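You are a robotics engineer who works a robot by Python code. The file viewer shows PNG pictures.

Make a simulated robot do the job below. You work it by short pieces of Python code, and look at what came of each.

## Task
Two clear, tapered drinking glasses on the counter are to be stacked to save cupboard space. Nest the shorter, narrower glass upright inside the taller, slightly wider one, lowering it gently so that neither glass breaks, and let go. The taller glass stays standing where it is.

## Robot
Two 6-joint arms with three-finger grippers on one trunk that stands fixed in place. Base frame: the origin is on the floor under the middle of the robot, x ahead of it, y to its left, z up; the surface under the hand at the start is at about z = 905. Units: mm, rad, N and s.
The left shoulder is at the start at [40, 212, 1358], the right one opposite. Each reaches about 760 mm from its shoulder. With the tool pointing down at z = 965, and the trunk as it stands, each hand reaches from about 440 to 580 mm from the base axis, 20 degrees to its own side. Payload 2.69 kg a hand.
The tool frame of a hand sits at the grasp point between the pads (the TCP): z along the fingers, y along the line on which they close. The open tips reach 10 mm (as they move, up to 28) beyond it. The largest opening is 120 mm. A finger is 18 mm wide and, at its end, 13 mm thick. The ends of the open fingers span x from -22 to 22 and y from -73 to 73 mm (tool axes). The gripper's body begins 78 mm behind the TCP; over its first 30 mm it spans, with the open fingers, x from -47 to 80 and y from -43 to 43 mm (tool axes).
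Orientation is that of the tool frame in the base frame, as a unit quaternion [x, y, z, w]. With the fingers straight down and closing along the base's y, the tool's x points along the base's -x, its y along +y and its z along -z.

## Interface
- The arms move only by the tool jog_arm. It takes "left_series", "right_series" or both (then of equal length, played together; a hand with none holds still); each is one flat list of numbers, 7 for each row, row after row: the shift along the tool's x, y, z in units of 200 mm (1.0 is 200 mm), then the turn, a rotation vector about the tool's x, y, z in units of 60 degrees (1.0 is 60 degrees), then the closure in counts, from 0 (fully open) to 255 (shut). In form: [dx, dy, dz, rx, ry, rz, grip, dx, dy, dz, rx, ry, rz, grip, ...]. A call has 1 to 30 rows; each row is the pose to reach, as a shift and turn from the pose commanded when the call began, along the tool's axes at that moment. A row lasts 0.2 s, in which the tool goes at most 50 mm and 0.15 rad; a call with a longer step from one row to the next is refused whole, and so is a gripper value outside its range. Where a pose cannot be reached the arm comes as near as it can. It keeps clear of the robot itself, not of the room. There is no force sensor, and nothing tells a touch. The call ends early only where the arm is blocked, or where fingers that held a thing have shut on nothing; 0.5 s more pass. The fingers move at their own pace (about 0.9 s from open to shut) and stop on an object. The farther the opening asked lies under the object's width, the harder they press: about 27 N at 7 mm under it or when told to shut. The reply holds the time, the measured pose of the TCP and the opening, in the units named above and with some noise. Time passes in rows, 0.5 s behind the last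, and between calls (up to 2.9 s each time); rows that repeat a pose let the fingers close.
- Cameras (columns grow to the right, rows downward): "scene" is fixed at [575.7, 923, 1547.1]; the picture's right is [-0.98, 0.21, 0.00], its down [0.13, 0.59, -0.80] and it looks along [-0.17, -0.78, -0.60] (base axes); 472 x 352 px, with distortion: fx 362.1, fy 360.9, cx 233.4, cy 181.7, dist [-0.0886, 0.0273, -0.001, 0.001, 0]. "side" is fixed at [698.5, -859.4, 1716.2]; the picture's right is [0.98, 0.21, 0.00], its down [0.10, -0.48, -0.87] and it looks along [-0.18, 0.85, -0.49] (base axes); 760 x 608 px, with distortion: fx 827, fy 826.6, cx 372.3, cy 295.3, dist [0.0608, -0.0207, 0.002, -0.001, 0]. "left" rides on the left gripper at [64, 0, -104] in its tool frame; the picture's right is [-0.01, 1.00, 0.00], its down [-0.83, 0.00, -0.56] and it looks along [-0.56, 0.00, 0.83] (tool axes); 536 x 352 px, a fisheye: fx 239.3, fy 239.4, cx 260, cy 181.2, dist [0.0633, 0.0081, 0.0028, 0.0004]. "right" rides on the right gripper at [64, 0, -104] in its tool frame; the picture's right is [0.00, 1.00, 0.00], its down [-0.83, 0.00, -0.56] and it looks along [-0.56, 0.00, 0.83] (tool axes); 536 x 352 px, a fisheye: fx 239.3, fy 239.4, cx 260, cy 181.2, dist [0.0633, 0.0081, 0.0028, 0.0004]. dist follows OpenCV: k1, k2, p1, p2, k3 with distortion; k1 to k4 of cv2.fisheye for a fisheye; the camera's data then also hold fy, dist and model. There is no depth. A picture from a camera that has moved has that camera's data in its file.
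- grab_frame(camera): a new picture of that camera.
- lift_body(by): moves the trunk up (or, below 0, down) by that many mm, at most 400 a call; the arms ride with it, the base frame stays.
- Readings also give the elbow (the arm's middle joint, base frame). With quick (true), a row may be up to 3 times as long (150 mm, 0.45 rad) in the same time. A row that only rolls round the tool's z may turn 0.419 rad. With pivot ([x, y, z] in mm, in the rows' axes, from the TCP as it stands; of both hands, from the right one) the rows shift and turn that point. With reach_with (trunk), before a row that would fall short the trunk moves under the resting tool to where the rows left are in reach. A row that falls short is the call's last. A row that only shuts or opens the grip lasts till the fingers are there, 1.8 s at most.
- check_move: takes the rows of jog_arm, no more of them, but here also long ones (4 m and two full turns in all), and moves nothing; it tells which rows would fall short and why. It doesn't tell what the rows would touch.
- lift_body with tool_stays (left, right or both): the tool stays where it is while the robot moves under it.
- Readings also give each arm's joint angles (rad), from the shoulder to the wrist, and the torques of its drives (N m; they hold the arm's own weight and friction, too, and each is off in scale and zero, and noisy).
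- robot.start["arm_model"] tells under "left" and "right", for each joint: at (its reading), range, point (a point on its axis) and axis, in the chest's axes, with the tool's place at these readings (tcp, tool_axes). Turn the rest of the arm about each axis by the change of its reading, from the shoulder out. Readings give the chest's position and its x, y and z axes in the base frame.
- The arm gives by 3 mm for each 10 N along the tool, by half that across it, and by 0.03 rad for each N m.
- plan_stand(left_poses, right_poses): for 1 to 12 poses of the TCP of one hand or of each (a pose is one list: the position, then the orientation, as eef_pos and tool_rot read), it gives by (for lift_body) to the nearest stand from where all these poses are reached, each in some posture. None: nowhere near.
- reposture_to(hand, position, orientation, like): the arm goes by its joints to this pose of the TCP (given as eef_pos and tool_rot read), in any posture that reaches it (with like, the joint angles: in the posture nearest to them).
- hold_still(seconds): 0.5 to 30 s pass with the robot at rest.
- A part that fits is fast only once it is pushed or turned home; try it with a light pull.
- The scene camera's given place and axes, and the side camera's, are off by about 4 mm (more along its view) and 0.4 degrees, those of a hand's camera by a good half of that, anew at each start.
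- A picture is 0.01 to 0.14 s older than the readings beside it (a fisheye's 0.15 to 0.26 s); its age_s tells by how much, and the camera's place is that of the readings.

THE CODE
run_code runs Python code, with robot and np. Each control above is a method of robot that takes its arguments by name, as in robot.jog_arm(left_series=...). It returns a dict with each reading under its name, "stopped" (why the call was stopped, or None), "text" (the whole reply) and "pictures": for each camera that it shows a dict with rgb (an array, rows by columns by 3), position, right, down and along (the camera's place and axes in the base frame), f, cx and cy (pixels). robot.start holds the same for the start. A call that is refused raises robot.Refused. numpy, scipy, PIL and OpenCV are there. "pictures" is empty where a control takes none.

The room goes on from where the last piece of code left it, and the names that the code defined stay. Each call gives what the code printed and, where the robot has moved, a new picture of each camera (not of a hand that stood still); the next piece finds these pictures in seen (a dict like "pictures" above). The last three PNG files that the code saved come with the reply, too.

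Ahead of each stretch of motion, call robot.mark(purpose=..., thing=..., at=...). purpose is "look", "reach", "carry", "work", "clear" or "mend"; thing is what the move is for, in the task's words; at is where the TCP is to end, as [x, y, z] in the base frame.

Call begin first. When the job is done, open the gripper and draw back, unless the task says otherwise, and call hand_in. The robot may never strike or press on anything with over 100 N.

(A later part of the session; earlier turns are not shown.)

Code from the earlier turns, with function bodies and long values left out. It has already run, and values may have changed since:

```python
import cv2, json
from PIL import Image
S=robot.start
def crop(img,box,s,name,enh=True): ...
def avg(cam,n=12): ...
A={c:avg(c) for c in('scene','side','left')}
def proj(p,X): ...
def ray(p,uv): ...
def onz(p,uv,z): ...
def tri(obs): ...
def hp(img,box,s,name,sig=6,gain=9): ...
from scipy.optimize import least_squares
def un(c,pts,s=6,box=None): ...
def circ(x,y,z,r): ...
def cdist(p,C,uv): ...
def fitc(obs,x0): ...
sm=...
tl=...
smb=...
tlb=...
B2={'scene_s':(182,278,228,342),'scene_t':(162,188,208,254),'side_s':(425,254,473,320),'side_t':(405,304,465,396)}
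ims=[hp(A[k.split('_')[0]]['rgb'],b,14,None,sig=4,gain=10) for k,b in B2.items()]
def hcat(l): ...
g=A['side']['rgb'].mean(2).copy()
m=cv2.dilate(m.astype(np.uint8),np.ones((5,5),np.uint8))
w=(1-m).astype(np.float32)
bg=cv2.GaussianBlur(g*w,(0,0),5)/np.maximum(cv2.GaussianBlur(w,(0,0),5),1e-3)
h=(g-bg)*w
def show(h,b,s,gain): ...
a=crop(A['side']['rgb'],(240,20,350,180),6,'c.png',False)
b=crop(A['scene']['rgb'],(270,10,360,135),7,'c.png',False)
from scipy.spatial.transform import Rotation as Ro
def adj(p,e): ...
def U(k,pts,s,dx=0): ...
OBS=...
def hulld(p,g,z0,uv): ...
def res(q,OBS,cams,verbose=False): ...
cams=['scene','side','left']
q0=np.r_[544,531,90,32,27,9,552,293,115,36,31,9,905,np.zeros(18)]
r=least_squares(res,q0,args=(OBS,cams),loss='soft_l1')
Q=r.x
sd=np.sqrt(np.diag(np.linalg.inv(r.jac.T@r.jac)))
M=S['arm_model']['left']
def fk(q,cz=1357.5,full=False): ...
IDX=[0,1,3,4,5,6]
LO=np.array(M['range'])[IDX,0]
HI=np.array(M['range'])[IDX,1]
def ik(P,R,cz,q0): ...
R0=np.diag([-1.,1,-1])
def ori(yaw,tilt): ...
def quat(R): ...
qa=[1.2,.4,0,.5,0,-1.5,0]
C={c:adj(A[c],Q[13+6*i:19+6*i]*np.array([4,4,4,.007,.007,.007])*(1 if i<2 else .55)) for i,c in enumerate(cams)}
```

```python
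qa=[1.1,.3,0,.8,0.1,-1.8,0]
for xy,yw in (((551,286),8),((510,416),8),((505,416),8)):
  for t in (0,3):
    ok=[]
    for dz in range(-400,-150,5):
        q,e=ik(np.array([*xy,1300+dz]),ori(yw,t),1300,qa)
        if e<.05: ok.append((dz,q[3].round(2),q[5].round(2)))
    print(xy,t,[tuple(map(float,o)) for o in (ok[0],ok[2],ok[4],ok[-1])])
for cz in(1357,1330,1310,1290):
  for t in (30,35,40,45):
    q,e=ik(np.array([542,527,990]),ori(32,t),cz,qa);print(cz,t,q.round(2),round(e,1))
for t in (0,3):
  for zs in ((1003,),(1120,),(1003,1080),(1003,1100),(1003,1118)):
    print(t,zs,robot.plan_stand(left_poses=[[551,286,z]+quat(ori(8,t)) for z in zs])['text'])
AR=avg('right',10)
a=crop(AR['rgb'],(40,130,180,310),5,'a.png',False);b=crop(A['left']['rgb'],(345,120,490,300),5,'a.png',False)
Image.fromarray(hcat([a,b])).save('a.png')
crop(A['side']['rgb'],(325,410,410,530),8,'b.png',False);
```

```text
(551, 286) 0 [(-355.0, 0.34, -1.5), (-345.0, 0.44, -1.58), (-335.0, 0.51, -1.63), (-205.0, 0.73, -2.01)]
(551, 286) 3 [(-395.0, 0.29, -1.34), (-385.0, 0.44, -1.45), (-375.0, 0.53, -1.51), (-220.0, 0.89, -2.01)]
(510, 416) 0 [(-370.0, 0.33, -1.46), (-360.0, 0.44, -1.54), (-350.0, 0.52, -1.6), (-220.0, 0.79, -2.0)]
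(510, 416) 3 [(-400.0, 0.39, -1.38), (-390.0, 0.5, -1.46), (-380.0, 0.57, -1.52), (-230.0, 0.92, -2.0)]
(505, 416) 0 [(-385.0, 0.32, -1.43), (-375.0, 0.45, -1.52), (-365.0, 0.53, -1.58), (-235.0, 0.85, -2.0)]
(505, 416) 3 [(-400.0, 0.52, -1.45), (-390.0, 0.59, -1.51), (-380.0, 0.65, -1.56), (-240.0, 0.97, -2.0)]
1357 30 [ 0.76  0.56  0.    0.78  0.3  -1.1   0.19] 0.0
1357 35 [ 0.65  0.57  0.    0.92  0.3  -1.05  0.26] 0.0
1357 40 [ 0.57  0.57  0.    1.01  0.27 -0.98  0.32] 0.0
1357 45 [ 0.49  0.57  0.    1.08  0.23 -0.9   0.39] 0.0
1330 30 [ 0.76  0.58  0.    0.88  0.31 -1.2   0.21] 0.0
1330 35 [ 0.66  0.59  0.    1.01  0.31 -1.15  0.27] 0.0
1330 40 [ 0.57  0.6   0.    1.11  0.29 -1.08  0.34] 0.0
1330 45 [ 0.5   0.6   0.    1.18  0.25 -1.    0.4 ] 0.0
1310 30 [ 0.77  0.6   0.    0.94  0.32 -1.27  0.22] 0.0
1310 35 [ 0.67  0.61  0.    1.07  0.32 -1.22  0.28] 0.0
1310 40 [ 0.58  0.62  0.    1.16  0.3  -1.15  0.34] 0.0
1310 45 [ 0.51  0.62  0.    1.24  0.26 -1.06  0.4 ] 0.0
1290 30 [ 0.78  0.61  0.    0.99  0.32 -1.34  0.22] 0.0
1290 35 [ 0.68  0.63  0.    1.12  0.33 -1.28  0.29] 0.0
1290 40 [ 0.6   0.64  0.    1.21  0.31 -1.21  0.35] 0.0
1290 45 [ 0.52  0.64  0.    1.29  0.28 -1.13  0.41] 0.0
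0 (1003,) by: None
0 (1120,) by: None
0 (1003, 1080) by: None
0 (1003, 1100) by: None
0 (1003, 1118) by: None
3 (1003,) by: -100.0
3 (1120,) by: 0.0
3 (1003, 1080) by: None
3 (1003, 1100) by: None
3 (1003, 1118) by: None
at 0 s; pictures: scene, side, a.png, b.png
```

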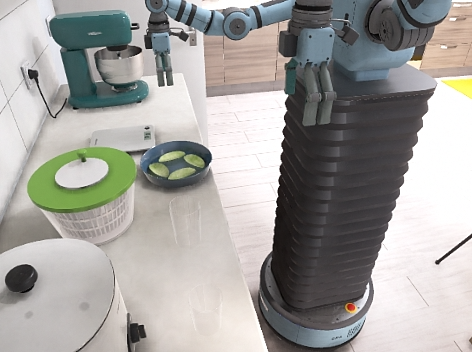

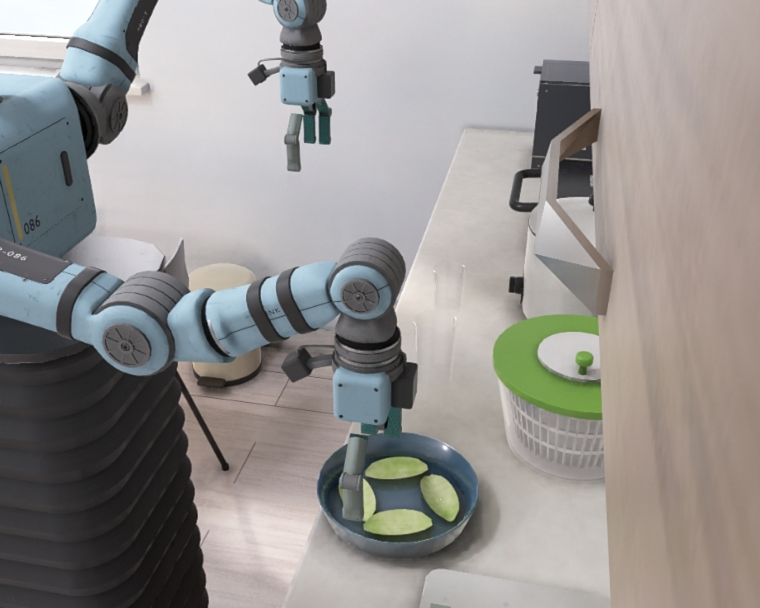

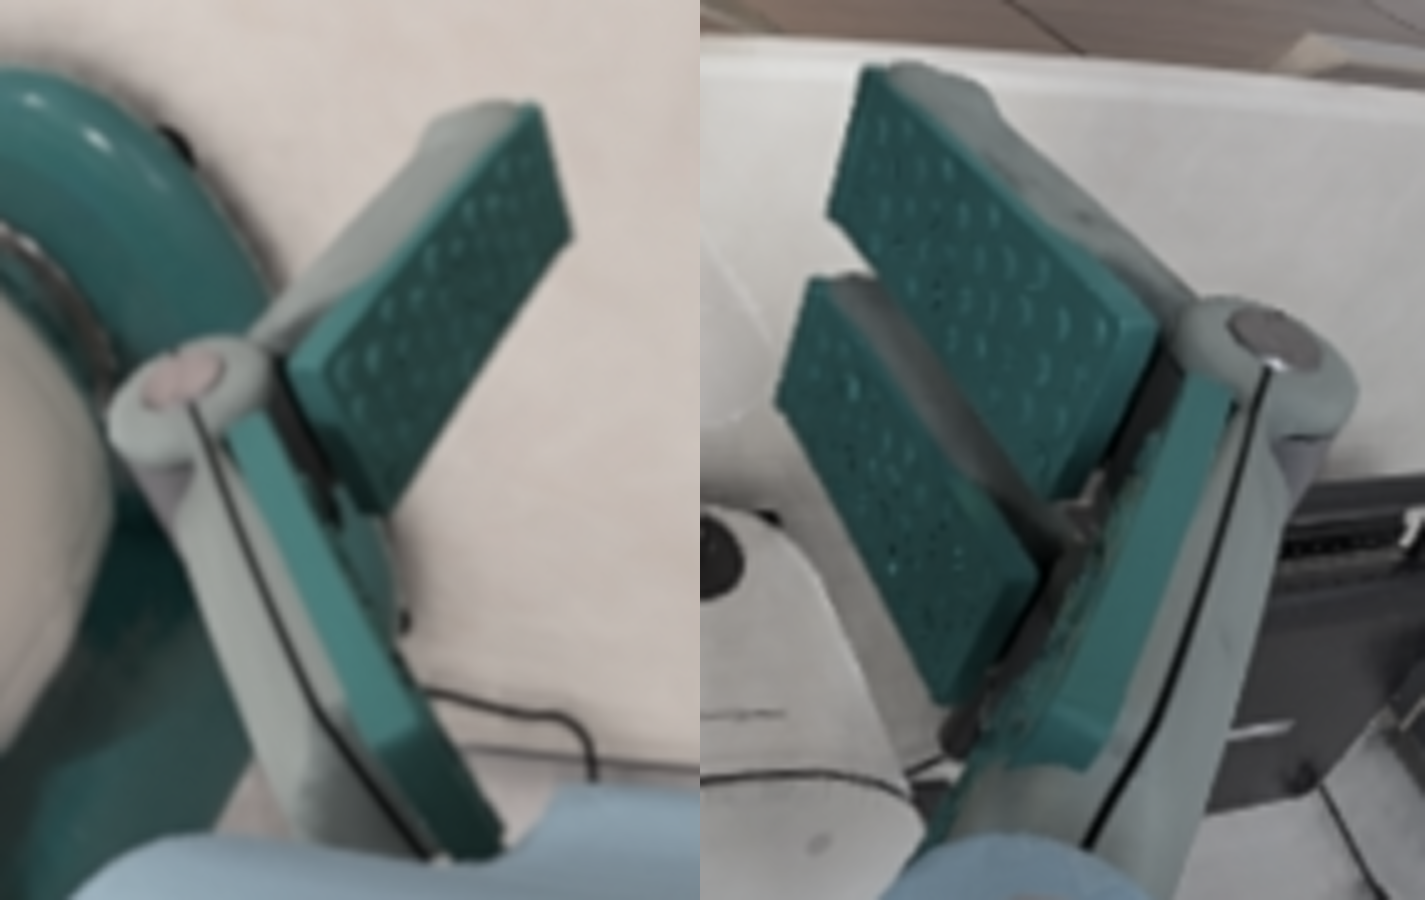

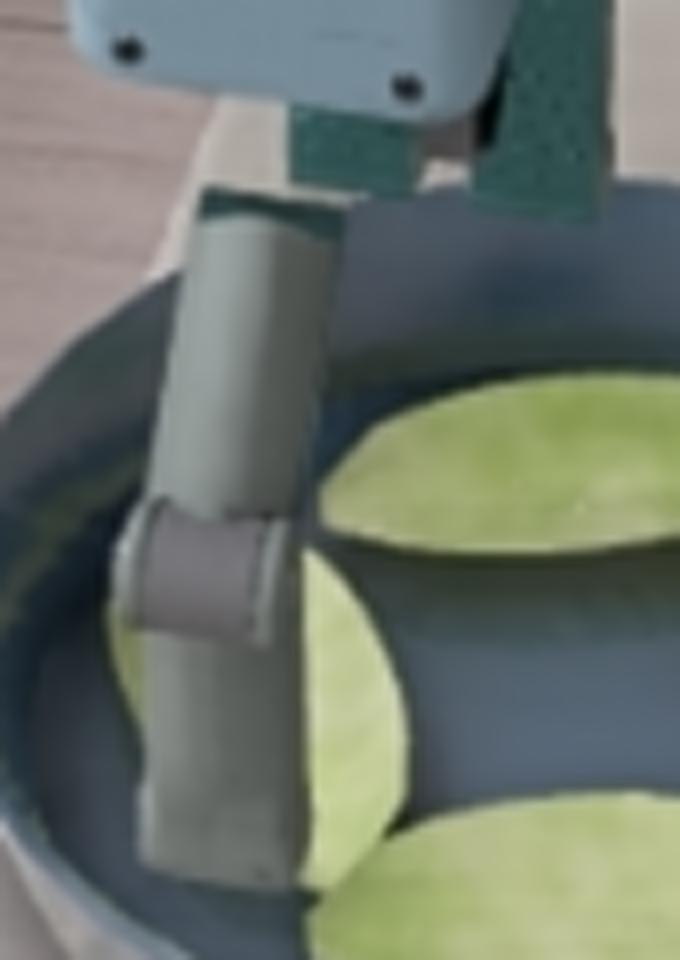

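```python
cur={'P':np.array(S['left_eef_pos']),'R':Ro.from_quat(S['left_tool_rot']).as_matrix()}
def rows_of(poses,base=None):
    b=base or cur; out=[]
    for P,R,g in poses:
        out+=list(b['R'].T@(np.array(P)-b['P'])/200)+list(Ro.from_matrix(b['R'].T@R).as_rotvec()/np.radians(60))+[int(round(g))]
    return [float(x) for x in out]
for P,R in (([551,286,1025],ori(8,0)),([556,286,1025],ori(8,0)),([551,286,1080],ori(8,0)),([551,286,1140],ori(8,0)),([512,416,1015],ori(8,0)),([512,416,1130],ori(8,0)),([542,527,1012],ori(32,30)),([505,504,1080],ori(32,30))):
    print(P,robot.check_move(left_series=rows_of([(P,R,0)]))['text'],'\n')
# finger outline in the tool frame
def totool(p,P,R):
    q=dict(p);q['position']=R.T@(np.array(p['position'])-P)
    for k in('right','down','along'):q[k]=R.T@np.array(p[k])
    return q
pt=totool(S['pictures']['left'],cur['P'],cur['R']);print(pt['position'],pt['right'],pt['down'],pt['along'])
def onx(p,uv,x):
    d=ray(p,uv);o=np.array(p['position']); return o+d*((x-o[0])/d[:,0])[:,None]
pts=np.array([(865,68),(890,65),(985,88),(1003,130),(1195,300),(1135,335),(1160,325),(1275,340),(1357,395),(1180,330)])-[700,0]
print(onx(pt,un(None,pts,5,(345,120)),22).round(1))
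print(onx(pt,un(None,[(538,106),(440,115),(420,150),(250,335),(320,378),(290,355),(183,378),(110,430),(272,375)],5,(40,130)),9).round(1))
```

```text
[551, 286, 1025] left hand would fall short: row 1 (row 1: joint 2 at its end (1 is at the shoulder); short by 290.0 mm and 0.122 rad; another posture of the arm reaches the last pose; with reach_with the robot looks for a place from which the rows are in reach) 

[556, 286, 1025] left hand would fall short: row 1 (row 1: joint 2 at its end (1 is at the shoulder); short by 293.0 mm and 0.122 rad; another posture of the arm reaches the last pose; with reach_with the robot looks for a place from which the rows are in reach) 

[551, 286, 1080] left hand would fall short: row 1 (row 1: joint 2 at its end (1 is at the shoulder); short by 262.0 mm and 0.122 rad; another posture of the arm reaches the last pose; with reach_with the robot looks for a place from which the rows are in reach) 

[551, 286, 1140] left hand would fall short: row 1 (row 1: joint 2 at its end (1 is at the shoulder); short by 235.0 mm and 0.122 rad; another posture of the arm reaches the last pose; with reach_with the robot looks for a place from which the rows are in reach) 

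[512, 416, 1015] left hand would fall short: row 1 (row 1: joint 2 at its end (1 is at the shoulder); short by 161.0 mm and 0.07 rad; another posture of the arm reaches the last pose; with reach_with the robot looks for a place from which the rows are in reach) 

[512, 416, 1130] left hand would fall short: row 1 (row 1: joint 2 at its end (1 is at the shoulder); short by 140.0 mm and 0.07 rad; another posture of the arm reaches the last pose; with reach_with the robot looks for a place from which the rows are in reach) 

[542, 527, 1012] left hand would fall short: row 1 (row 1: joint 1 at its end (1 is at the shoulder); short by 64.0 mm and 0.122 rad; another posture of the arm reaches the last pose; with reach_with the robot looks for a place from which the rows are in reach) 

[505, 504, 1080] every row is in reach 

[  64.40907139   -1.5        -104.47139093] [-0.00480239  1.          0.0011904 ] [-0.83018674 -0.0033     -0.55746149] [-0.55746149 -0.0037      0.83018674]
[[ 22.   57.6   1.8]
 [ 22.   61.    3. ]
 [ 22.   69.9  -1.8]
 [ 22.   66.2 -11.8]
 [ 22.   67.9 -40.6]
 [ 22.   58.8 -45.1]
 [ 22.   62.  -43.9]
 [ 22.   72.1 -46. ]
 [ 22.   75.  -52.9]
 [ 22.   63.5 -44.6]]
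[[  9.  -65.    8.9]
 [  9.  -77.2   7.6]
 [  9.  -75.4  -0.6]
 [  9.  -76.2 -33.6]
 [  9.  -65.2 -39. ]
 [  9.  -70.1 -36.2]
 [  9.  -79.7 -39.7]
 [  9.  -83.  -46.7]
 [  9.  -70.3 -38.9]]
at 0 s; pictures: scene, side
```

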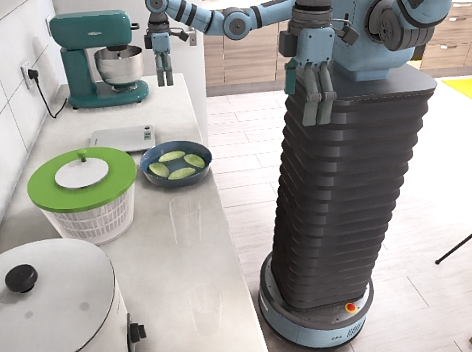

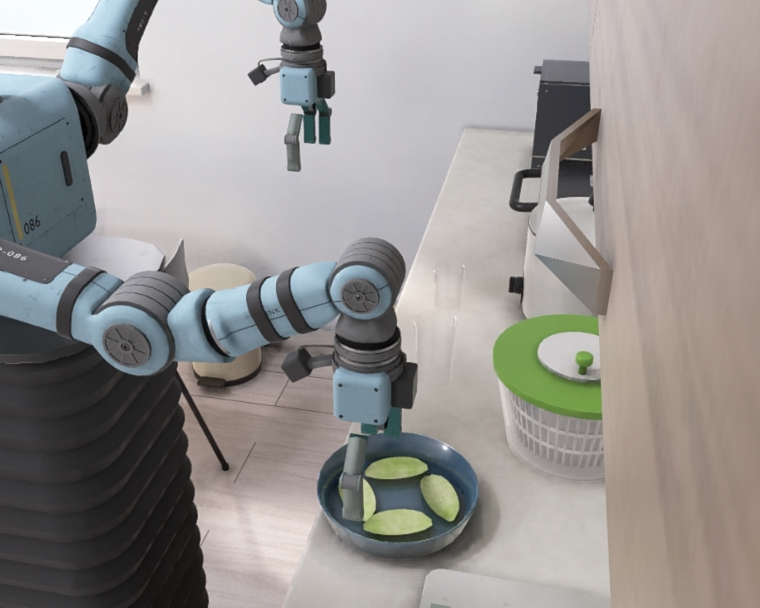

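```python
Rg=ori(30,30); Pg=np.array([542.4,527.2,990.]); Ppre=Pg-Rg[:,2]*95
qpre,e=ik(Ppre,Rg,1335,[.7,.7,0,1.4,.4,-1.6,.3]);print(Ppre,qpre.round(2),e)
q0=np.array(S['left_joint angles'])
for s in np.linspace(0,1,11):
    p,R,J=fk(q0+(qpre-q0)*s,1335,True);print(p.round(),R[:,2].round(2),J[3].round(),J[5].round())
```

```text
[ 501.26379332  503.45       1072.27241336] [ 0.61  0.72  0.    1.42  0.46 -1.57  0.36] 4.842769532511893e-13
[ 325.  352. 1245.] [ 0. -0. -1.] [ 107.  393. 1557.] [ 325.  352. 1466.]
[ 342.  393. 1250.] [ 0.12  0.01 -0.99] [  86.  431. 1527.] [ 316.  390. 1469.]
[ 357.  434. 1249.] [ 0.23  0.04 -0.97] [  70.  461. 1489.] [ 307.  426. 1463.]
[ 372.  473. 1241.] [ 0.33  0.07 -0.94] [  61.  484. 1445.] [ 300.  458. 1449.]
[ 385.  507. 1227.] [ 0.4   0.1  -0.91] [  59.  499. 1398.] [ 297.  484. 1428.]
[ 400.  534. 1207.] [ 0.45  0.14 -0.88] [  65.  505. 1349.] [ 300.  503. 1401.]
[ 415.  552. 1181.] [ 0.48  0.17 -0.86] [  79.  502. 1302.] [ 309.  514. 1370.]
[ 433.  559. 1152.] [ 0.49  0.2  -0.85] [  99.  490. 1259.] [ 325.  514. 1339.]
[ 454.  553. 1122.] [ 0.48  0.23 -0.85] [ 126.  470. 1221.] [ 347.  503. 1308.]
[ 477.  534. 1094.] [ 0.46  0.24 -0.85] [ 156.  441. 1191.] [ 375.  481. 1283.]
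[ 501.  503. 1072.] [ 0.43  0.25 -0.87] [ 188.  406. 1170.] [ 406.  448. 1263.]
at 0 s; pictures: none, as the robot has not moved
```

```python
robot.mark(purpose='reach',thing='the shorter glass',at=Pg.tolist())
r=robot.lift_body(by=-22);print(r['text'])
r=robot.reposture_to(hand='left',position=Ppre.tolist(),orientation=quat(Rg),like=qpre.tolist());print(r['text'])
cur={'P':Ppre.copy(),'R':Rg.copy()}; last=r
```

```text
clock: 1.0
left_eef_pos: [325.8, 351.6, 1246.9]
left_tool_rot: [0.0, 1.0, 0.0, -0.001]
left_width: 119.9
left_joint angles: [-0.173, 2.477, 0.0, 1.969, 2.388, -1.094, 0.272]
left_joint torques: [6.49, 7.51, 0.24, -3.58, -0.12, 0.03, 0.02]
left_elbow: [107.4, 391.6, 1559.2]
right_eef_pos: [551.8, -212.9, 1115.5]
right_tool_rot: [0.001, 1.0, 0.0, -0.001]
right_width: 119.9
right_joint angles: [1.21, 0.0, 0.0, 0.803, 0.0, -2.012, 0.0]
right_joint torques: [14.86, -0.38, -0.45, 6.41, -0.17, 0.32, 0.19]
right_elbow: [325.2, -211.3, 1260.0]
trunk travel left (down, up): [-463.0, 35.0]
chest position: [0.2, 1.1, 1337.1]
chest axes: [[1.0, 0.0, -0.0001], [0.0, 1.0, 0.0], [0.0001, 0.0, 1.0]]
clock: 3.8
left_eef_pos: [500.9, 503.6, 1072.3]
left_tool_rot: [-0.25, 0.933, 0.065, 0.251]
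left_width: 119.9
left_joint angles: [0.602, 0.726, 0.0, 1.417, 0.468, -1.567, 0.36]
left_joint torques: [10.73, 9.08, 0.36, 4.31, -0.25, 0.59, -0.04]
left_elbow: [187.5, 405.8, 1169.9]
right_eef_pos: [551.4, -210.5, 1114.0]
right_tool_rot: [0.001, 1.0, 0.0, -0.001]
right_width: 119.9
right_joint angles: [1.21, 0.0, 0.0, 0.803, 0.0, -2.012, 0.0]
right_joint torques: [15.95, -0.03, -0.63, 6.48, -0.11, 0.27, 0.22]
right_elbow: [325.2, -211.3, 1260.0]
trunk travel left (down, up): [-463.0, 35.0]
chest position: [0.5, 1.0, 1337.0]
chest axes: [[1.0, -0.0001, -0.0003], [0.0001, 1.0, 0.0], [0.0003, 0.0, 1.0]]
at 4 s; pictures: scene, right, left, side
```

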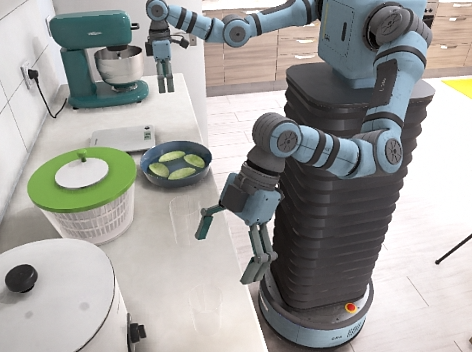

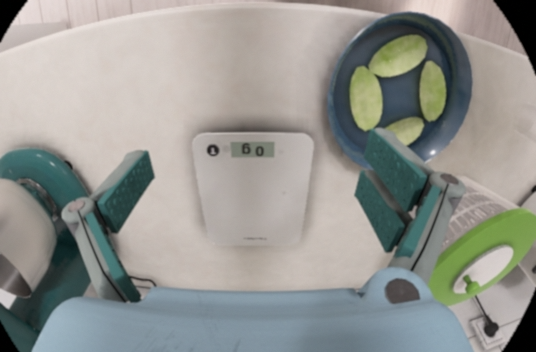

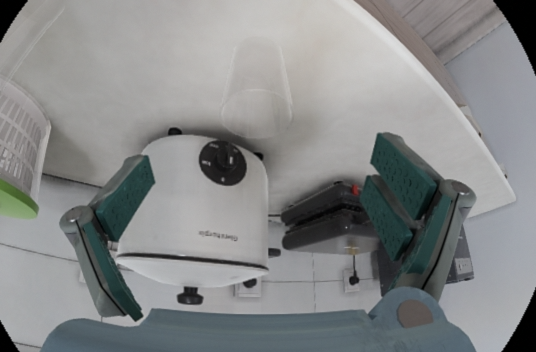

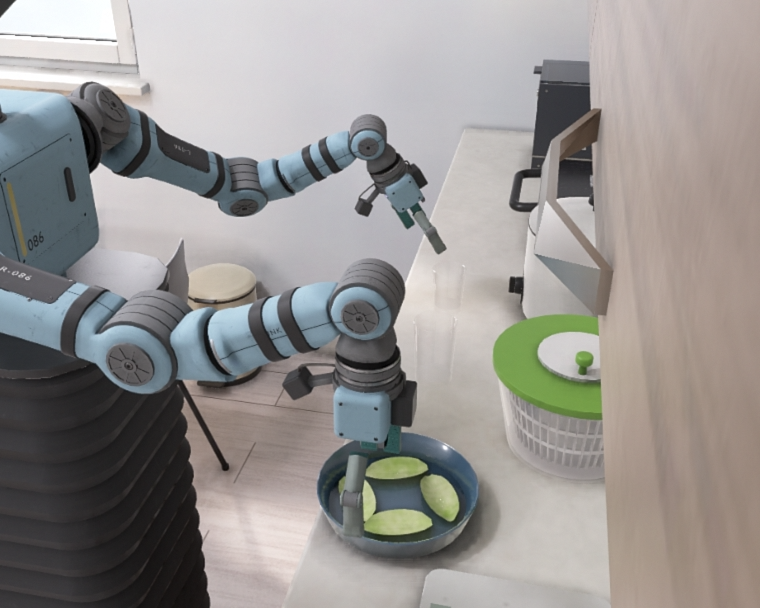

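```python
def avg(cam,n=12):
    ps=[robot.grab_frame(camera=cam)['pictures'][cam] for i in range(n)]
    q=dict(ps[-1]); q['rgb']=np.mean([p['rgb'].astype(np.float32) for p in ps],0)
    for k in('position','right','down','along'): q[k]=np.mean([p[k] for p in ps],0)
    q['psd']=np.std([p['position'] for p in ps],0)
    return q
A['l2']=avg('left',30);print(A['l2']['psd'],A['l2']['position'])
A['side2']=avg('side',30);A['scene2']=avg('scene',30)
pt=totool(A['l2'],np.array(last['left_eef_pos']),Ro.from_quat(last['left_tool_rot']).as_matrix());print(pt['position'],pt['right'],pt['down'],pt['along'])
def over(p,box,s,curves,name=None,gain=9,sig=5,img=None):
    a=hp(p['rgb'],box,s,None,sig=sig,gain=gain) if img is None else img; b=a.copy()
    for i,Cv in enumerate(curves):
        uv=(proj(p,Cv[::6])-np.array(box[:2])+.5)*s-.5
        for u,v in uv: cv2.circle(b,(int(round(u)),int(round(v))),1,[(255,0,0),(0,200,0),(0,0,255),(255,200,0)][i%4],-1)
    if name: Image.fromarray(hcat([a,b])).save(name)
    return a,b
def gcur(g,z0): return [circ(g[0],g[1],z0+g[2]-.5,g[3]-1),circ(g[0],g[1],z0,g[4]),circ(g[0],g[1],z0+g[5],g[4]+(g[3]-g[4])*g[5]/g[2]-2.2)]
B2['l2s']=(212,26,302,146);B2['l2t']=(0,0,90,100)
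over(A['l2'],B2['l2s'],8,gcur(Q[:6],Q[12]),'a.png',gain=12)
over(A['l2'],B2['l2t'],7,gcur(Q[6:12],Q[12]),'b.png',gain=9)
over(A['side2'],B2['side_t'],10,gcur(Q[6:12],Q[12]),'c.png',gain=14);
```

```text
[0. 0. 0.] [ 407.7  449.4 1130.3]
[  64.27835775   -0.70377569 -104.19058222] [-0.00569855  1.00002464 -0.00191271] [-0.83262858 -0.00578256 -0.55388488] [-0.5538277  -0.00160196  0.83267077]
at 4 s; pictures: a.png, b.png, c.png
```

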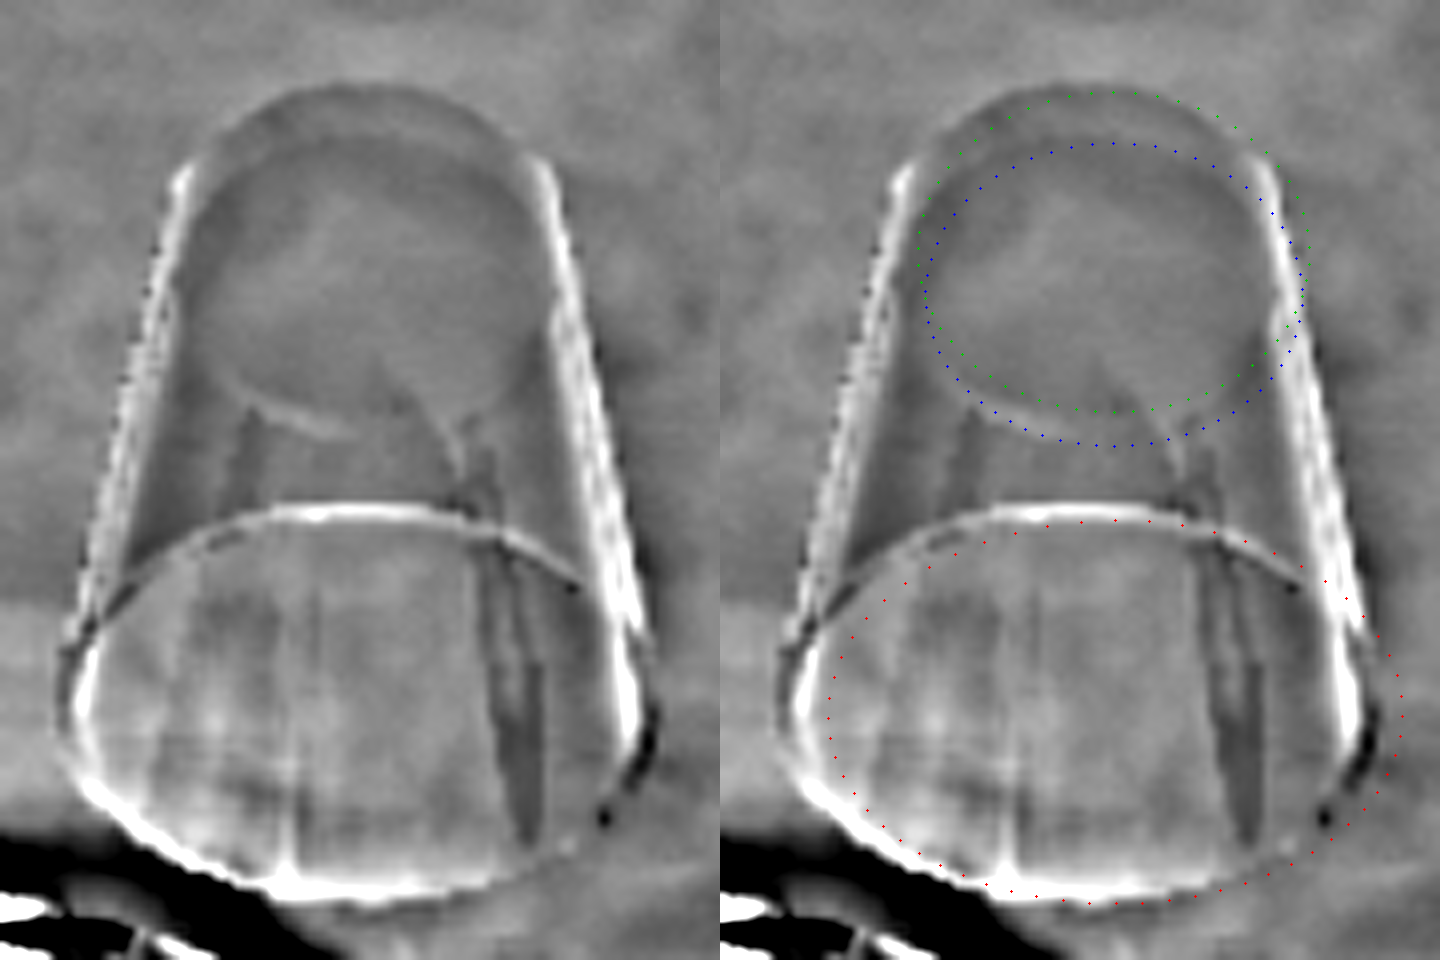

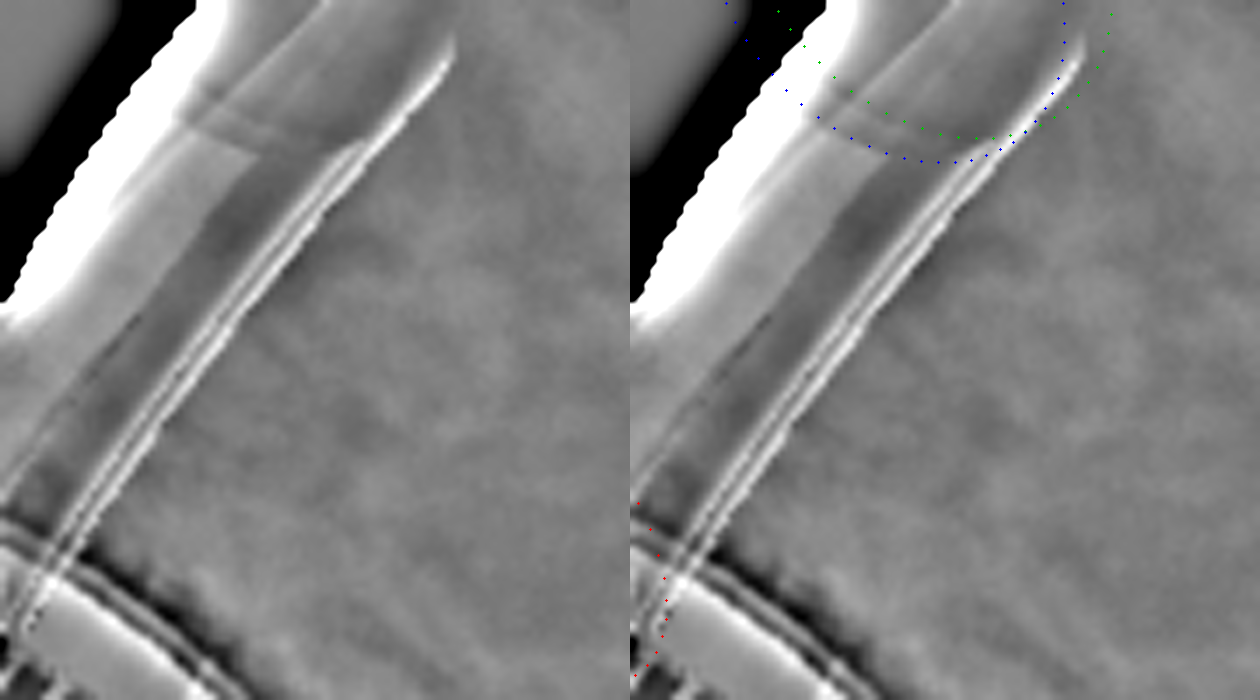

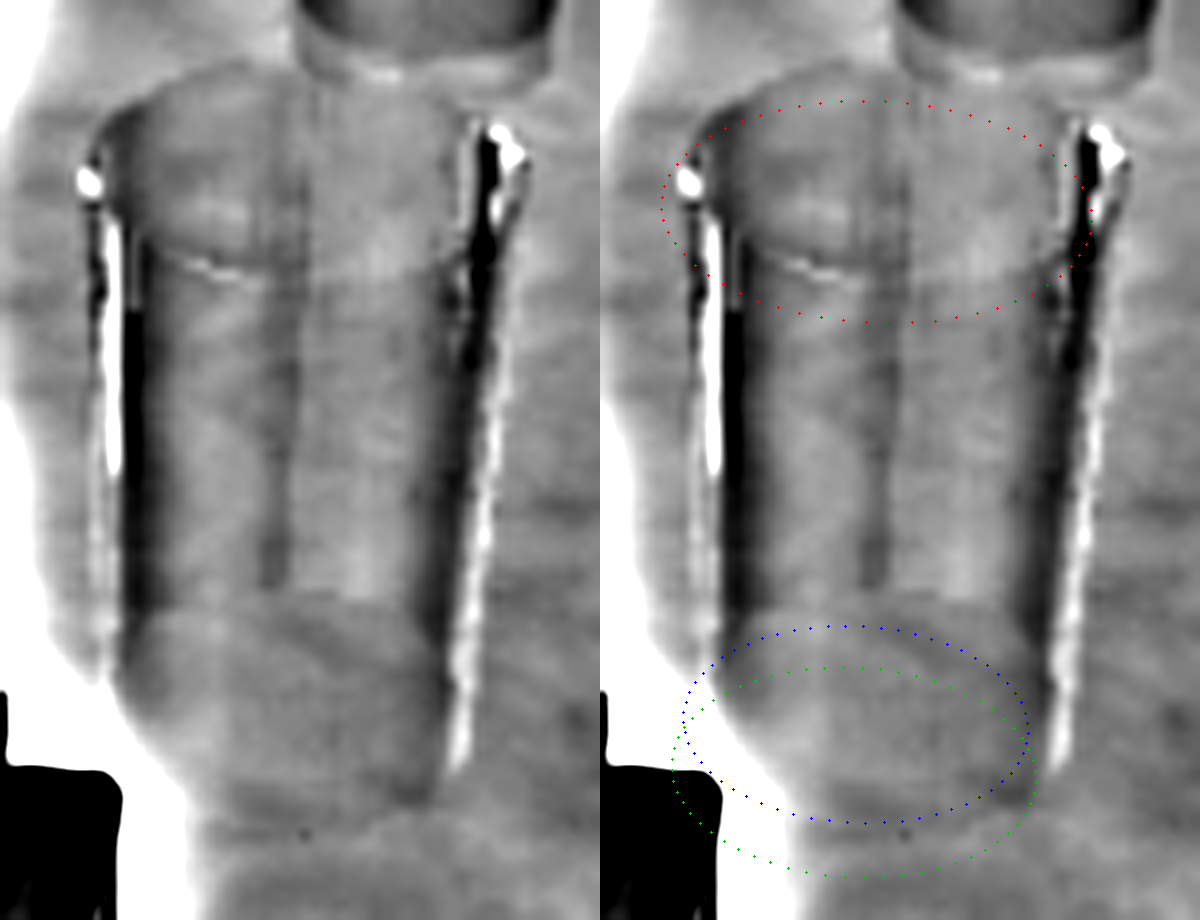

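```python
def gam(img,box,s):
    a=np.asarray(img)[box[1]:box[3],box[0]:box[2]].astype(np.float32)
    a=cv2.resize(a,None,fx=s,fy=s,interpolation=cv2.INTER_CUBIC)
    return (np.clip(a/215,0,1)**.7*255).astype(np.uint8)
Image.fromarray(gam(A['left']['rgb'],(55,145,165,255),9)).save('a.png')
Image.fromarray(gam(A['left']['rgb'],(350,122,480,272),7)).save('b.png')
```

```text
at 4 s; pictures: a.png, b.png
```

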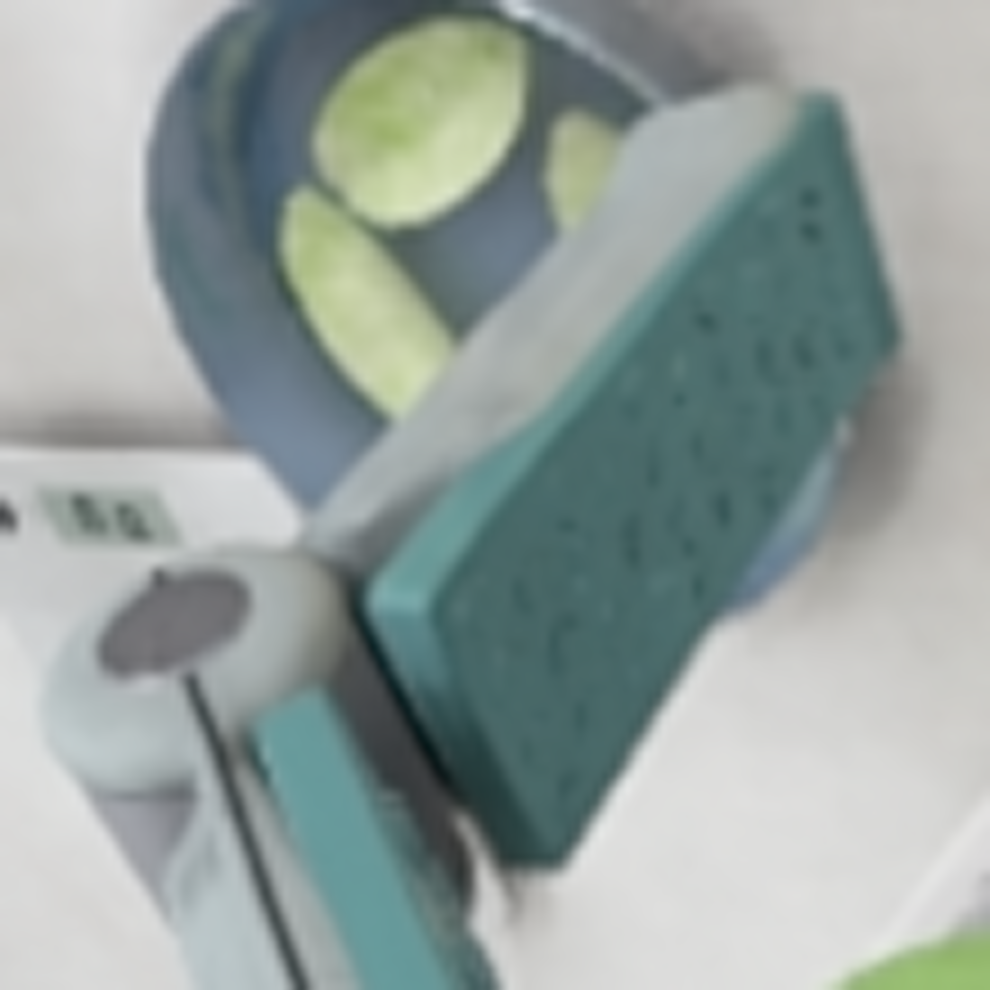

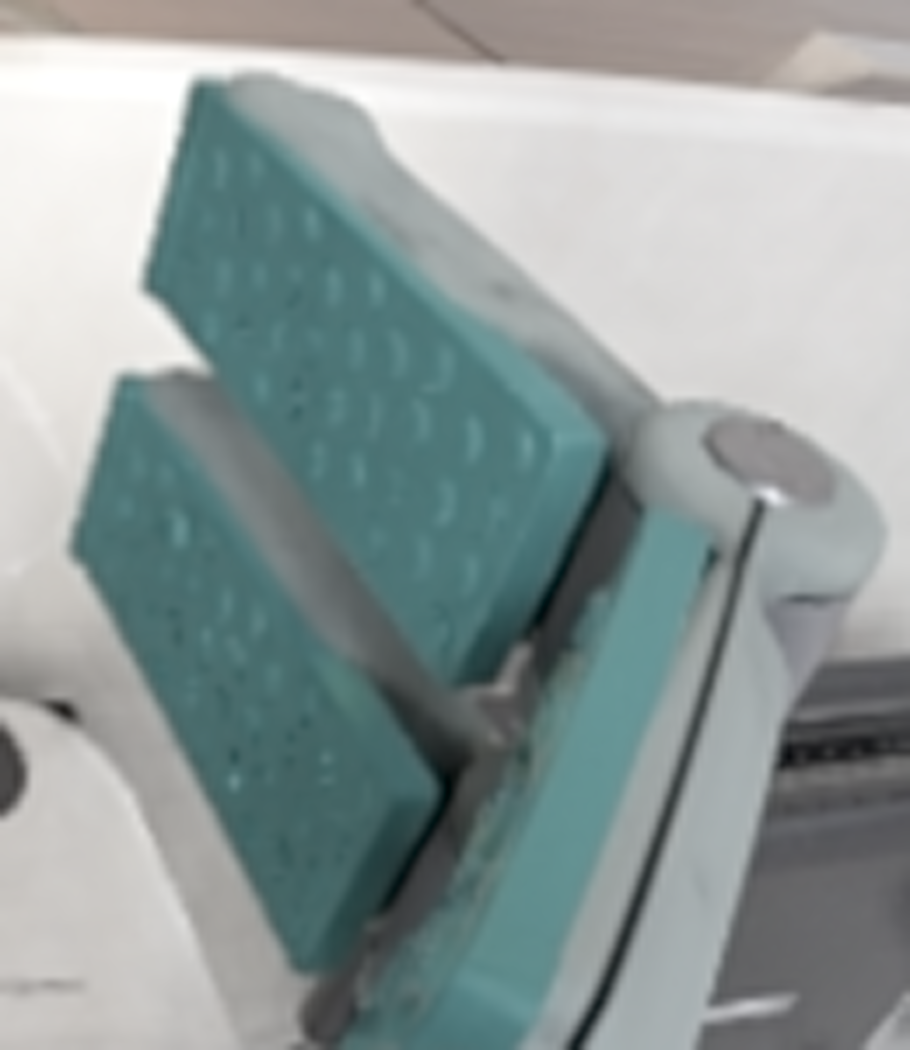

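```python
padUV=np.vstack([un(None,[(836,92),(902,343),(432,608),(562,868)],9,(55,145)),
 un(None,[(194,78),(143,287),(116,376),(70,550),(553,438),(392,805),(298,972)],7,(350,122))])
def pads(zt,zb,h=60,w=9,c=13): return np.array([(w,-h,zt),(-w,-h,zt),(w,-h,zb),(-w,-h,zb),(c+w,h,zt),(c-w,h,zt),(-c+w,h,zt),(-c-w,h,zt),(c+w,h,zb),(-c+w,h,zb),(-c-w,h,zb)],float)
NOM=dict(A['left']); NOM['position']=np.array([64.,-.4,-104.2])
al=np.array([-.5557,-.002,.8314]);al/=np.linalg.norm(al);ri=np.array([-.0055,1,0]);ri-=al*(ri@al);ri/=np.linalg.norm(ri)
NOM['along']=al;NOM['right']=ri;NOM['down']=np.cross(al,ri)
SC=np.array([4,4,4,.007,.007,.007])
def f(x): return np.r_[((proj(adj(NOM,x[:6]*SC*.45),pads(x[6],x[7],x[8],x[9],x[10]))-padUV)/.35).ravel(),x[:6],(x[6]-9.5)/1,(x[8]-60)/.3,(x[9]-9)/.4,(x[10]-13)/.4]
s=least_squares(f,np.r_[np.zeros(6),10,-40,60,9,13]);print((s.x[:6]*SC*.45).round(4),s.x[6:].round(2));print((s.fun[:22]*.35).reshape(-1,2).round(1))
CT=adj(NOM,s.x[:6]*SC*.45)
print(proj(CT,[[0,0,95]]),proj(NOM,[[0,0,95]]))
print(onx(CT,un(None,[(235,78),(345,103),(385,150),(650,405),(770,460),(885,535)],7,(350,122)),22).round(1))
print(onx(CT,un(None,[(790,92),(660,108),(615,155),(310,520),(172,620),(45,720)],9,(55,145)),9).round(1))
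```

```text
[-1.4332  0.7214  4.0413  0.0016  0.0108 -0.0047] [  8.25 -38.84  60.31   8.46  12.81]
[[-0.2  0.4]
 [-0.6 -1.1]
 [ 0.1 -0.3]
 [ 0.5  1.2]
 [-0.   0.3]
 [ 0.4 -0.7]
 [ 0.7  0.2]
 [ 0.6 -0.7]
 [-0.1  0.1]
 [-0.6 -0.9]
 [-0.7  1.1]]
[[259.81475907 116.71052171]] [[260.62815709 114.23478905]]
[[ 22.   63.1   7.3]
 [ 22.   70.5   3.6]
 [ 22.   69.2  -4.7]
 [ 22.   68.3 -36.8]
 [ 22.   73.  -42. ]
 [ 22.   75.8 -48.7]]
[[  9.  -63.    7.8]
 [  9.  -71.2   6.2]
 [  9.  -71.3   0.4]
 [  9.  -70.1 -34. ]
 [  9.  -73.3 -41.4]
 [  9.  -75.8 -48.2]]
at 4 s; pictures: none, as the robot has not moved
```

```python
RN=np.array([NOM['right'],NOM['down'],NOM['along']])
def toolpose(p):
    Rc=np.array([p['right'],p['down'],p['along']]);u,_,vt=np.linalg.svd(Rc.T@RN);R=u@vt
    return np.array(p['position'])-R@NOM['position'],R
def fromtool(ct,P,R):
    q=dict(ct);q['position']=P+R@ct['position']
    for k in('right','down','along'):q[k]=R@ct[k]
    return q
OBS+=[('l2',0,'rim',U('l2s',[(70,690),(92,628),(120,600),(160,565),(225,538),(315,513),(380,511),(450,520),(520,543),(570,575),(640,660),(650,720),(635,772),(605,818),(565,848),(480,888),(380,900),(290,893),(200,866),(130,825),(88,785)],8)),
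('l2',0,'bot',U('l2s',[(190,160),(235,122),(290,94),(360,83),(430,92),(490,122),(535,160)],8)),
('l2',0,'floor',U('l2s',[(210,200),(280,152),(370,137),(450,156),(515,205),(250,402),(300,426),(345,436),(460,418),(520,365)],8)),
('l2',0,'wall',U('l2s',[(168,190),(147,290),(123,385),(100,490),(80,580),(560,195),(585,300),(610,430),(630,530),(647,620)],8)),
('l2',1,'wall',U('l2t',[(455,62),(400,130),(330,208),(240,320),(155,442),(100,528)],7)),
('l2',1,'floor',U('l2t',[(185,120),(230,145),(280,156)],7)),
]
from scipy.spatial import ConvexHull
T=np.linspace(0,2*np.pi,121)
def hd(P,uv):
    H=ConvexHull(P).equations; return (uv@H[:,:2].T+H[:,2]).max(1)
PAR={'sdim':np.array([87,31.6,26.3,9.7]),'tdim':np.array([111.5,36,30.8,9.8]),'xy0':Q[:2].copy(),'xy1':Q[6:8].copy(),'z0':np.array([906.]),
 'scene':Q[13:19].copy(),'side':Q[19:25].copy(),'mount':np.zeros(6),'pad':np.array([9,-39,60,8.7,13]),'v_left':np.zeros(6),'v_l2':np.zeros(6)}
def camof(c,D):
    if c.startswith('scene'): return adj(A[c],D['scene']*SC)
    if c.startswith('side'): return adj(A[c],D['side']*SC)
    q=fromtool(adj(NOM,D['mount']*SC*.5),*toolpose(A[c])); q['rgb']=A[c]['rgb']
    return adj(q,D.get('v_'+c,np.zeros(6))*np.array([.6,.6,.6,.002,.002,.002]))
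def gl(D,gi): return np.r_[D['xy%d'%gi],D['tdim'] if gi in(1,) else D['sdim']]
def featd(p,g,z0,f,uv):
    if f=='rim': return hd(proj(p,circ(g[0],g[1],z0+g[2]-.5,g[3]-1)),uv)
    if f=='bot': return hd(proj(p,circ(g[0],g[1],z0,g[4])),uv)
    if f=='floor': return hd(proj(p,circ(g[0],g[1],z0+g[5],g[4]+(g[3]-g[4])*g[5]/g[2]-2.2)),uv)
    if f=='wall': return hd(proj(p,np.vstack([circ(g[0],g[1],z0,g[4]),circ(g[0],g[1],z0+g[2],g[3])])),uv)
def resD(D,verbose=False):
    out=[(D['z0']-905)/2]+[D[k] for k in D if k in('scene','side','mount') or k.startswith('v_')]
    pd_=D['pad'];out.append((pd_-[9.5,-39,60,9,13])/[1.5,9,.4,.5,.5])
    out.append(((proj(adj(NOM,D['mount']*SC*.5),pads(*pd_))-padUV)/.8).ravel())
    if verbose: print('pad',(out[-1]*.8).round(1))
    Cs={c:camof(c,D) for c in set(o[0] for o in OBS)}
    for c,gi,f,uv in OBS:
        d=featd(Cs[c],gl(D,gi),D['z0'][0],f,uv)
        if verbose: print(c,gi,f,d.round(1))
        out.append(d/.5)
    return np.concatenate(out)
def solve(verbose=False):
    ks=list(PAR);ix=np.cumsum([len(PAR[k]) for k in ks])[:-1]
    mk=lambda x:dict(zip(ks,np.split(x,ix)))
    s=least_squares(lambda x:resD(mk(x)),np.concatenate([PAR[k] for k in ks]),loss='soft_l1',f_scale=1.5,max_nfev=40)
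    PAR.update(mk(s.x));sd=mk(np.sqrt(np.diag(np.linalg.inv(s.jac.T@s.jac))))
    resD(PAR,verbose)
    for k in ks: print(k,PAR[k].round(2),'+-',sd[k].round(1))
solve(True)
```

```text
pad [-0.5  0.4 -0.6 -0.8  0.2  0.3  1.1  2.   0.1 -0.3  0.4 -0.8  0.8 -0.3  0.6 -0.9 -0.2  0.1 -0.7 -1.1 -1.1  1.1]
scene 0 rim [-0.5  0.  -0.1  0.2 -0.1 -0.1  0.1 -0.  -0.1  0.3  0.1 -0.1 -0.7 -0.3 -0.5 -0.8]
scene 0 bot [0.1 0.4 0.3 0.1 0.3 0.1 0. ]
scene 0 wall [ 0.3  0.7  0.7 -0.1  0.1  0.4]
scene 1 rim [-0.5  0.2  0.2  0.4 -0.1 -0.2 -0.8 -0.1 -0.1 -0.1 -0.   0.1  0.2]
scene 1 bot [-0.2 -0.2 -0.8 -0.7 -0. ]
scene 1 wall [0.3 0.4 0.4 0.5 0.3 0.2 0.1]
scene 1 floor [-0.5 -1.2 -1.1 -0.8 -0.7]
side 0 rim [ 0.3  0.2 -0.5  0.5  0.7 -0.6 -0.   0.3  0.1]
side 0 wall [-0.1 -0.7  0.7  0.8 -0.5]
side 0 floor [-0.5 -0.5 -0.6 -0.1 -0.5 -0.2 -0.5]
side 0 bot [-0.1 -0.1 -0.4]
side 1 rim [ 0.9  0.3 -0.1  0.1  0.1 -0.3  0.3  0.  -0.1 -0.3 -0.4]
side 1 wall [0.2 0.5 0.2 0.2 0.4 0.3]
side 1 floor [0.  0.2 0.3]
side 1 bot [ 0.4  0.3 -0.1  0.1]
left 0 rim [-0.7  0.7  0.1  0.2 -0.2 -0.9]
left 1 rim [-0.8  0.1 -0.2 -0.1  0.3  0.1 -0.7  0.  -0.2  0.1  0. ]
left 0 bot [ 0.   0.2 -0.1 -0.9]
left 1 bot [-0.6 -0.2  0.  -0.2 -0.5]
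l2 0 rim [-0.1  0.  -0.5 -0.2 -0.7 -0.   0.   0.1  0.2 -0.2 -0.1 -0.  -0.1  0.3  0.1  0.3 -0.2 -0.4 -0.4 -0.2  0.5]
l2 0 bot [ 0.7  0.  -0.  -0.1 -0.1 -0.3  0.1]
l2 0 floor [-0.3 -0.5 -0.6 -0.9 -1.1 -0.6 -0.4 -0.3 -0.1 -0.9]
l2 0 wall [1.3 0.8 1.  0.7 0.6 0.7 0.9 0.6 0.5 0.3]
l2 1 wall [ 1.6  0.6 -0.7 -1.3 -0.5  0.7]
l2 1 floor [-0.3  0.1  0.1]
sdim [86.89 31.61 26.26  9.47] +- [0.6 0.2 0.3 0.7]
tdim [111.36  35.78  30.72   9.43] +- [0.7 0.2 0.4 0.8]
xy0 [542.77 524.95] +- [1.2 1. ]
xy1 [550.96 288.91] +- [1.2 1. ]
z0 [905.05] +- [1.4]
scene [ 0.52 -1.04 -1.24 -0.68 -0.12 -1.12] +- [0.7 0.6 0.8 0.5 0.6 0.4]
side [ 0.5   0.15 -0.69 -0.68  0.72  0.32] +- [0.9 0.9 0.9 0.3 0.6 0.4]
mount [-0.34  0.49  1.49  0.45  0.85 -0.49] +- [0.3 0.2 0.7 0.6 0.7 0.6]
pad [  6.61 -40.36  60.3    8.6   12.84] +- [1.5 1.4 0.4 0.2 0.2]
v_left [ 0.06 -0.65  0.38 -0.47 -0.1  -1.15] +- [1.  1.1 1.  0.9 0.9 1.1]
v_l2 [-0.21  0.79 -0.14  0.63  0.06  0.69] +- [1.  1.1 0.9 0.9 0.9 1. ]
at 4 s; pictures: none, as the robot has not moved
```

```python
from scipy.spatial.transform import Slerp
def cnt(w): return float(np.clip(round((120-w)/120*255),0,255))
cur['g']=0
def ease(s): return .5-.5*np.cos(np.pi*s)
def seg(P,R,g,n,start=None):
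    P0,R0_,g0=start or (cur['P'],cur['R'],cur['g'])
    sl=Slerp([0,1],Ro.from_matrix([R0_,R]))
    return [(P0+(np.array(P)-P0)*ease(i/n),sl(ease(i/n)).as_matrix(),g0+(g-g0)*i/n) for i in range(1,n+1)]
def go(poses,check=True):
    global last
    rows=rows_of(poses)
    if check:
        t=robot.check_move(left_series=rows)['text']
        if 'every row is in reach' not in t: print('NOT MOVED',t); return None
    r=robot.jog_arm(left_series=rows); last=r
    cur.update(P=np.array(poses[-1][0],float),R=poses[-1][1],g=poses[-1][2])
    Rm=Ro.from_quat(r['left_tool_rot']).as_matrix()
    print('stopped',r['stopped'],'t',r['clock'],'pos',r['left_eef_pos'],'err',(np.array(r['left_eef_pos'])-cur['P']).round(1),'rot err',Ro.from_matrix(Rm@cur['R'].T).as_rotvec().round(3),'w',r['left_width'],'g',cur['g'])
    print(' q',r['left_joint angles'],'tau',r['left_joint torques'],'chest',r['chest position'])
    return r
rim0=np.r_[PAR['xy0'],992.]
Pg=rim0+Rg@np.array([1,0,5.])
robot.mark(purpose='reach',thing='the shorter glass',at=Pg.tolist())
go(seg(Pg,Rg,cnt(84),8));
```

```text
stopped None t 5.6 pos [542.2, 527.6, 986.8] err [-2.   1.8 -0.4] rot err [-0.001 -0.    -0.002] w 84.6 g 76.0
 q [0.756, 0.581, 0.0, 0.84, 0.337, -1.157, 0.155] tau [12.13, 7.52, 0.34, 5.72, -0.25, 0.78, 0.01] chest [0.4, 1.2, 1337.0]
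at 6 s; pictures: scene, left, side
```

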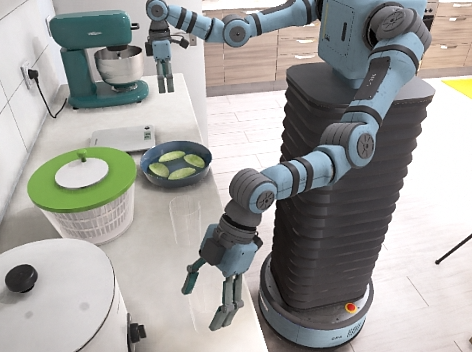

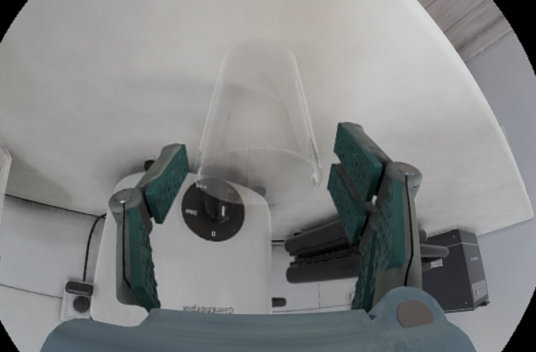

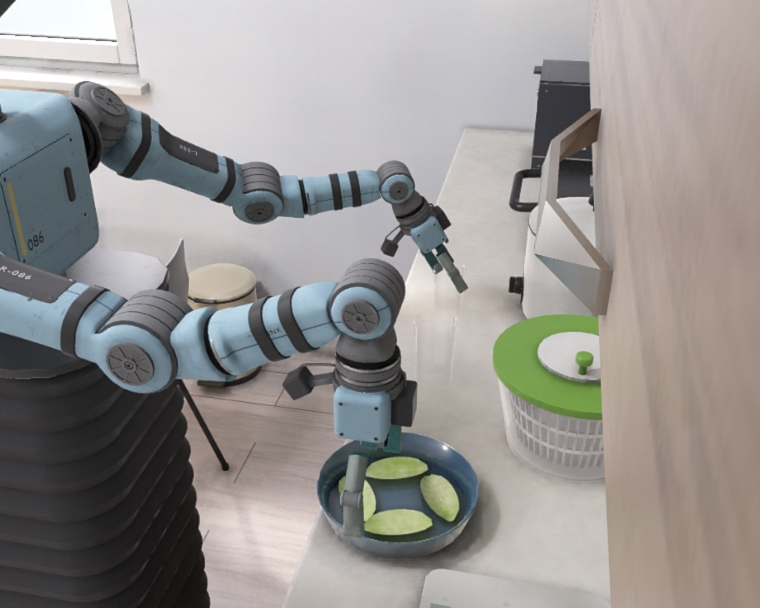

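```python
A['l3']=avg('left',20);A['side3']=avg('side',10);A['scene3']=avg('scene',10)
def over(p,box,s,curves,name=None,gain=9,sig=5,img=None):
    a=hp(p['rgb'],box,s,None,sig=sig,gain=gain) if img is None else img; b=a.copy()
    for i,Cv in enumerate(curves):
        uv=(proj(p,Cv)-np.array(box[:2])+.5)*s-.5
        for u,v in uv: cv2.circle(b,(int(round(u)),int(round(v))),1,[(255,0,0),(0,200,0),(0,0,255),(255,200,0),(255,0,255),(0,255,255)][i%6],-1)
    if name: Image.fromarray(hcat([a,b])).save(name)
    return a,b
B2['l3s']=(185,28,335,215)
print(toolpose(A['l3'])[0])
over(camof('l3',PAR),B2['l3s'],5,gcur(gl(PAR,0),PAR['z0'][0]),'a.png',gain=7);
```

```text
[542.3117498  527.25062313 986.50223081]
at 6 s; pictures: a.png
```

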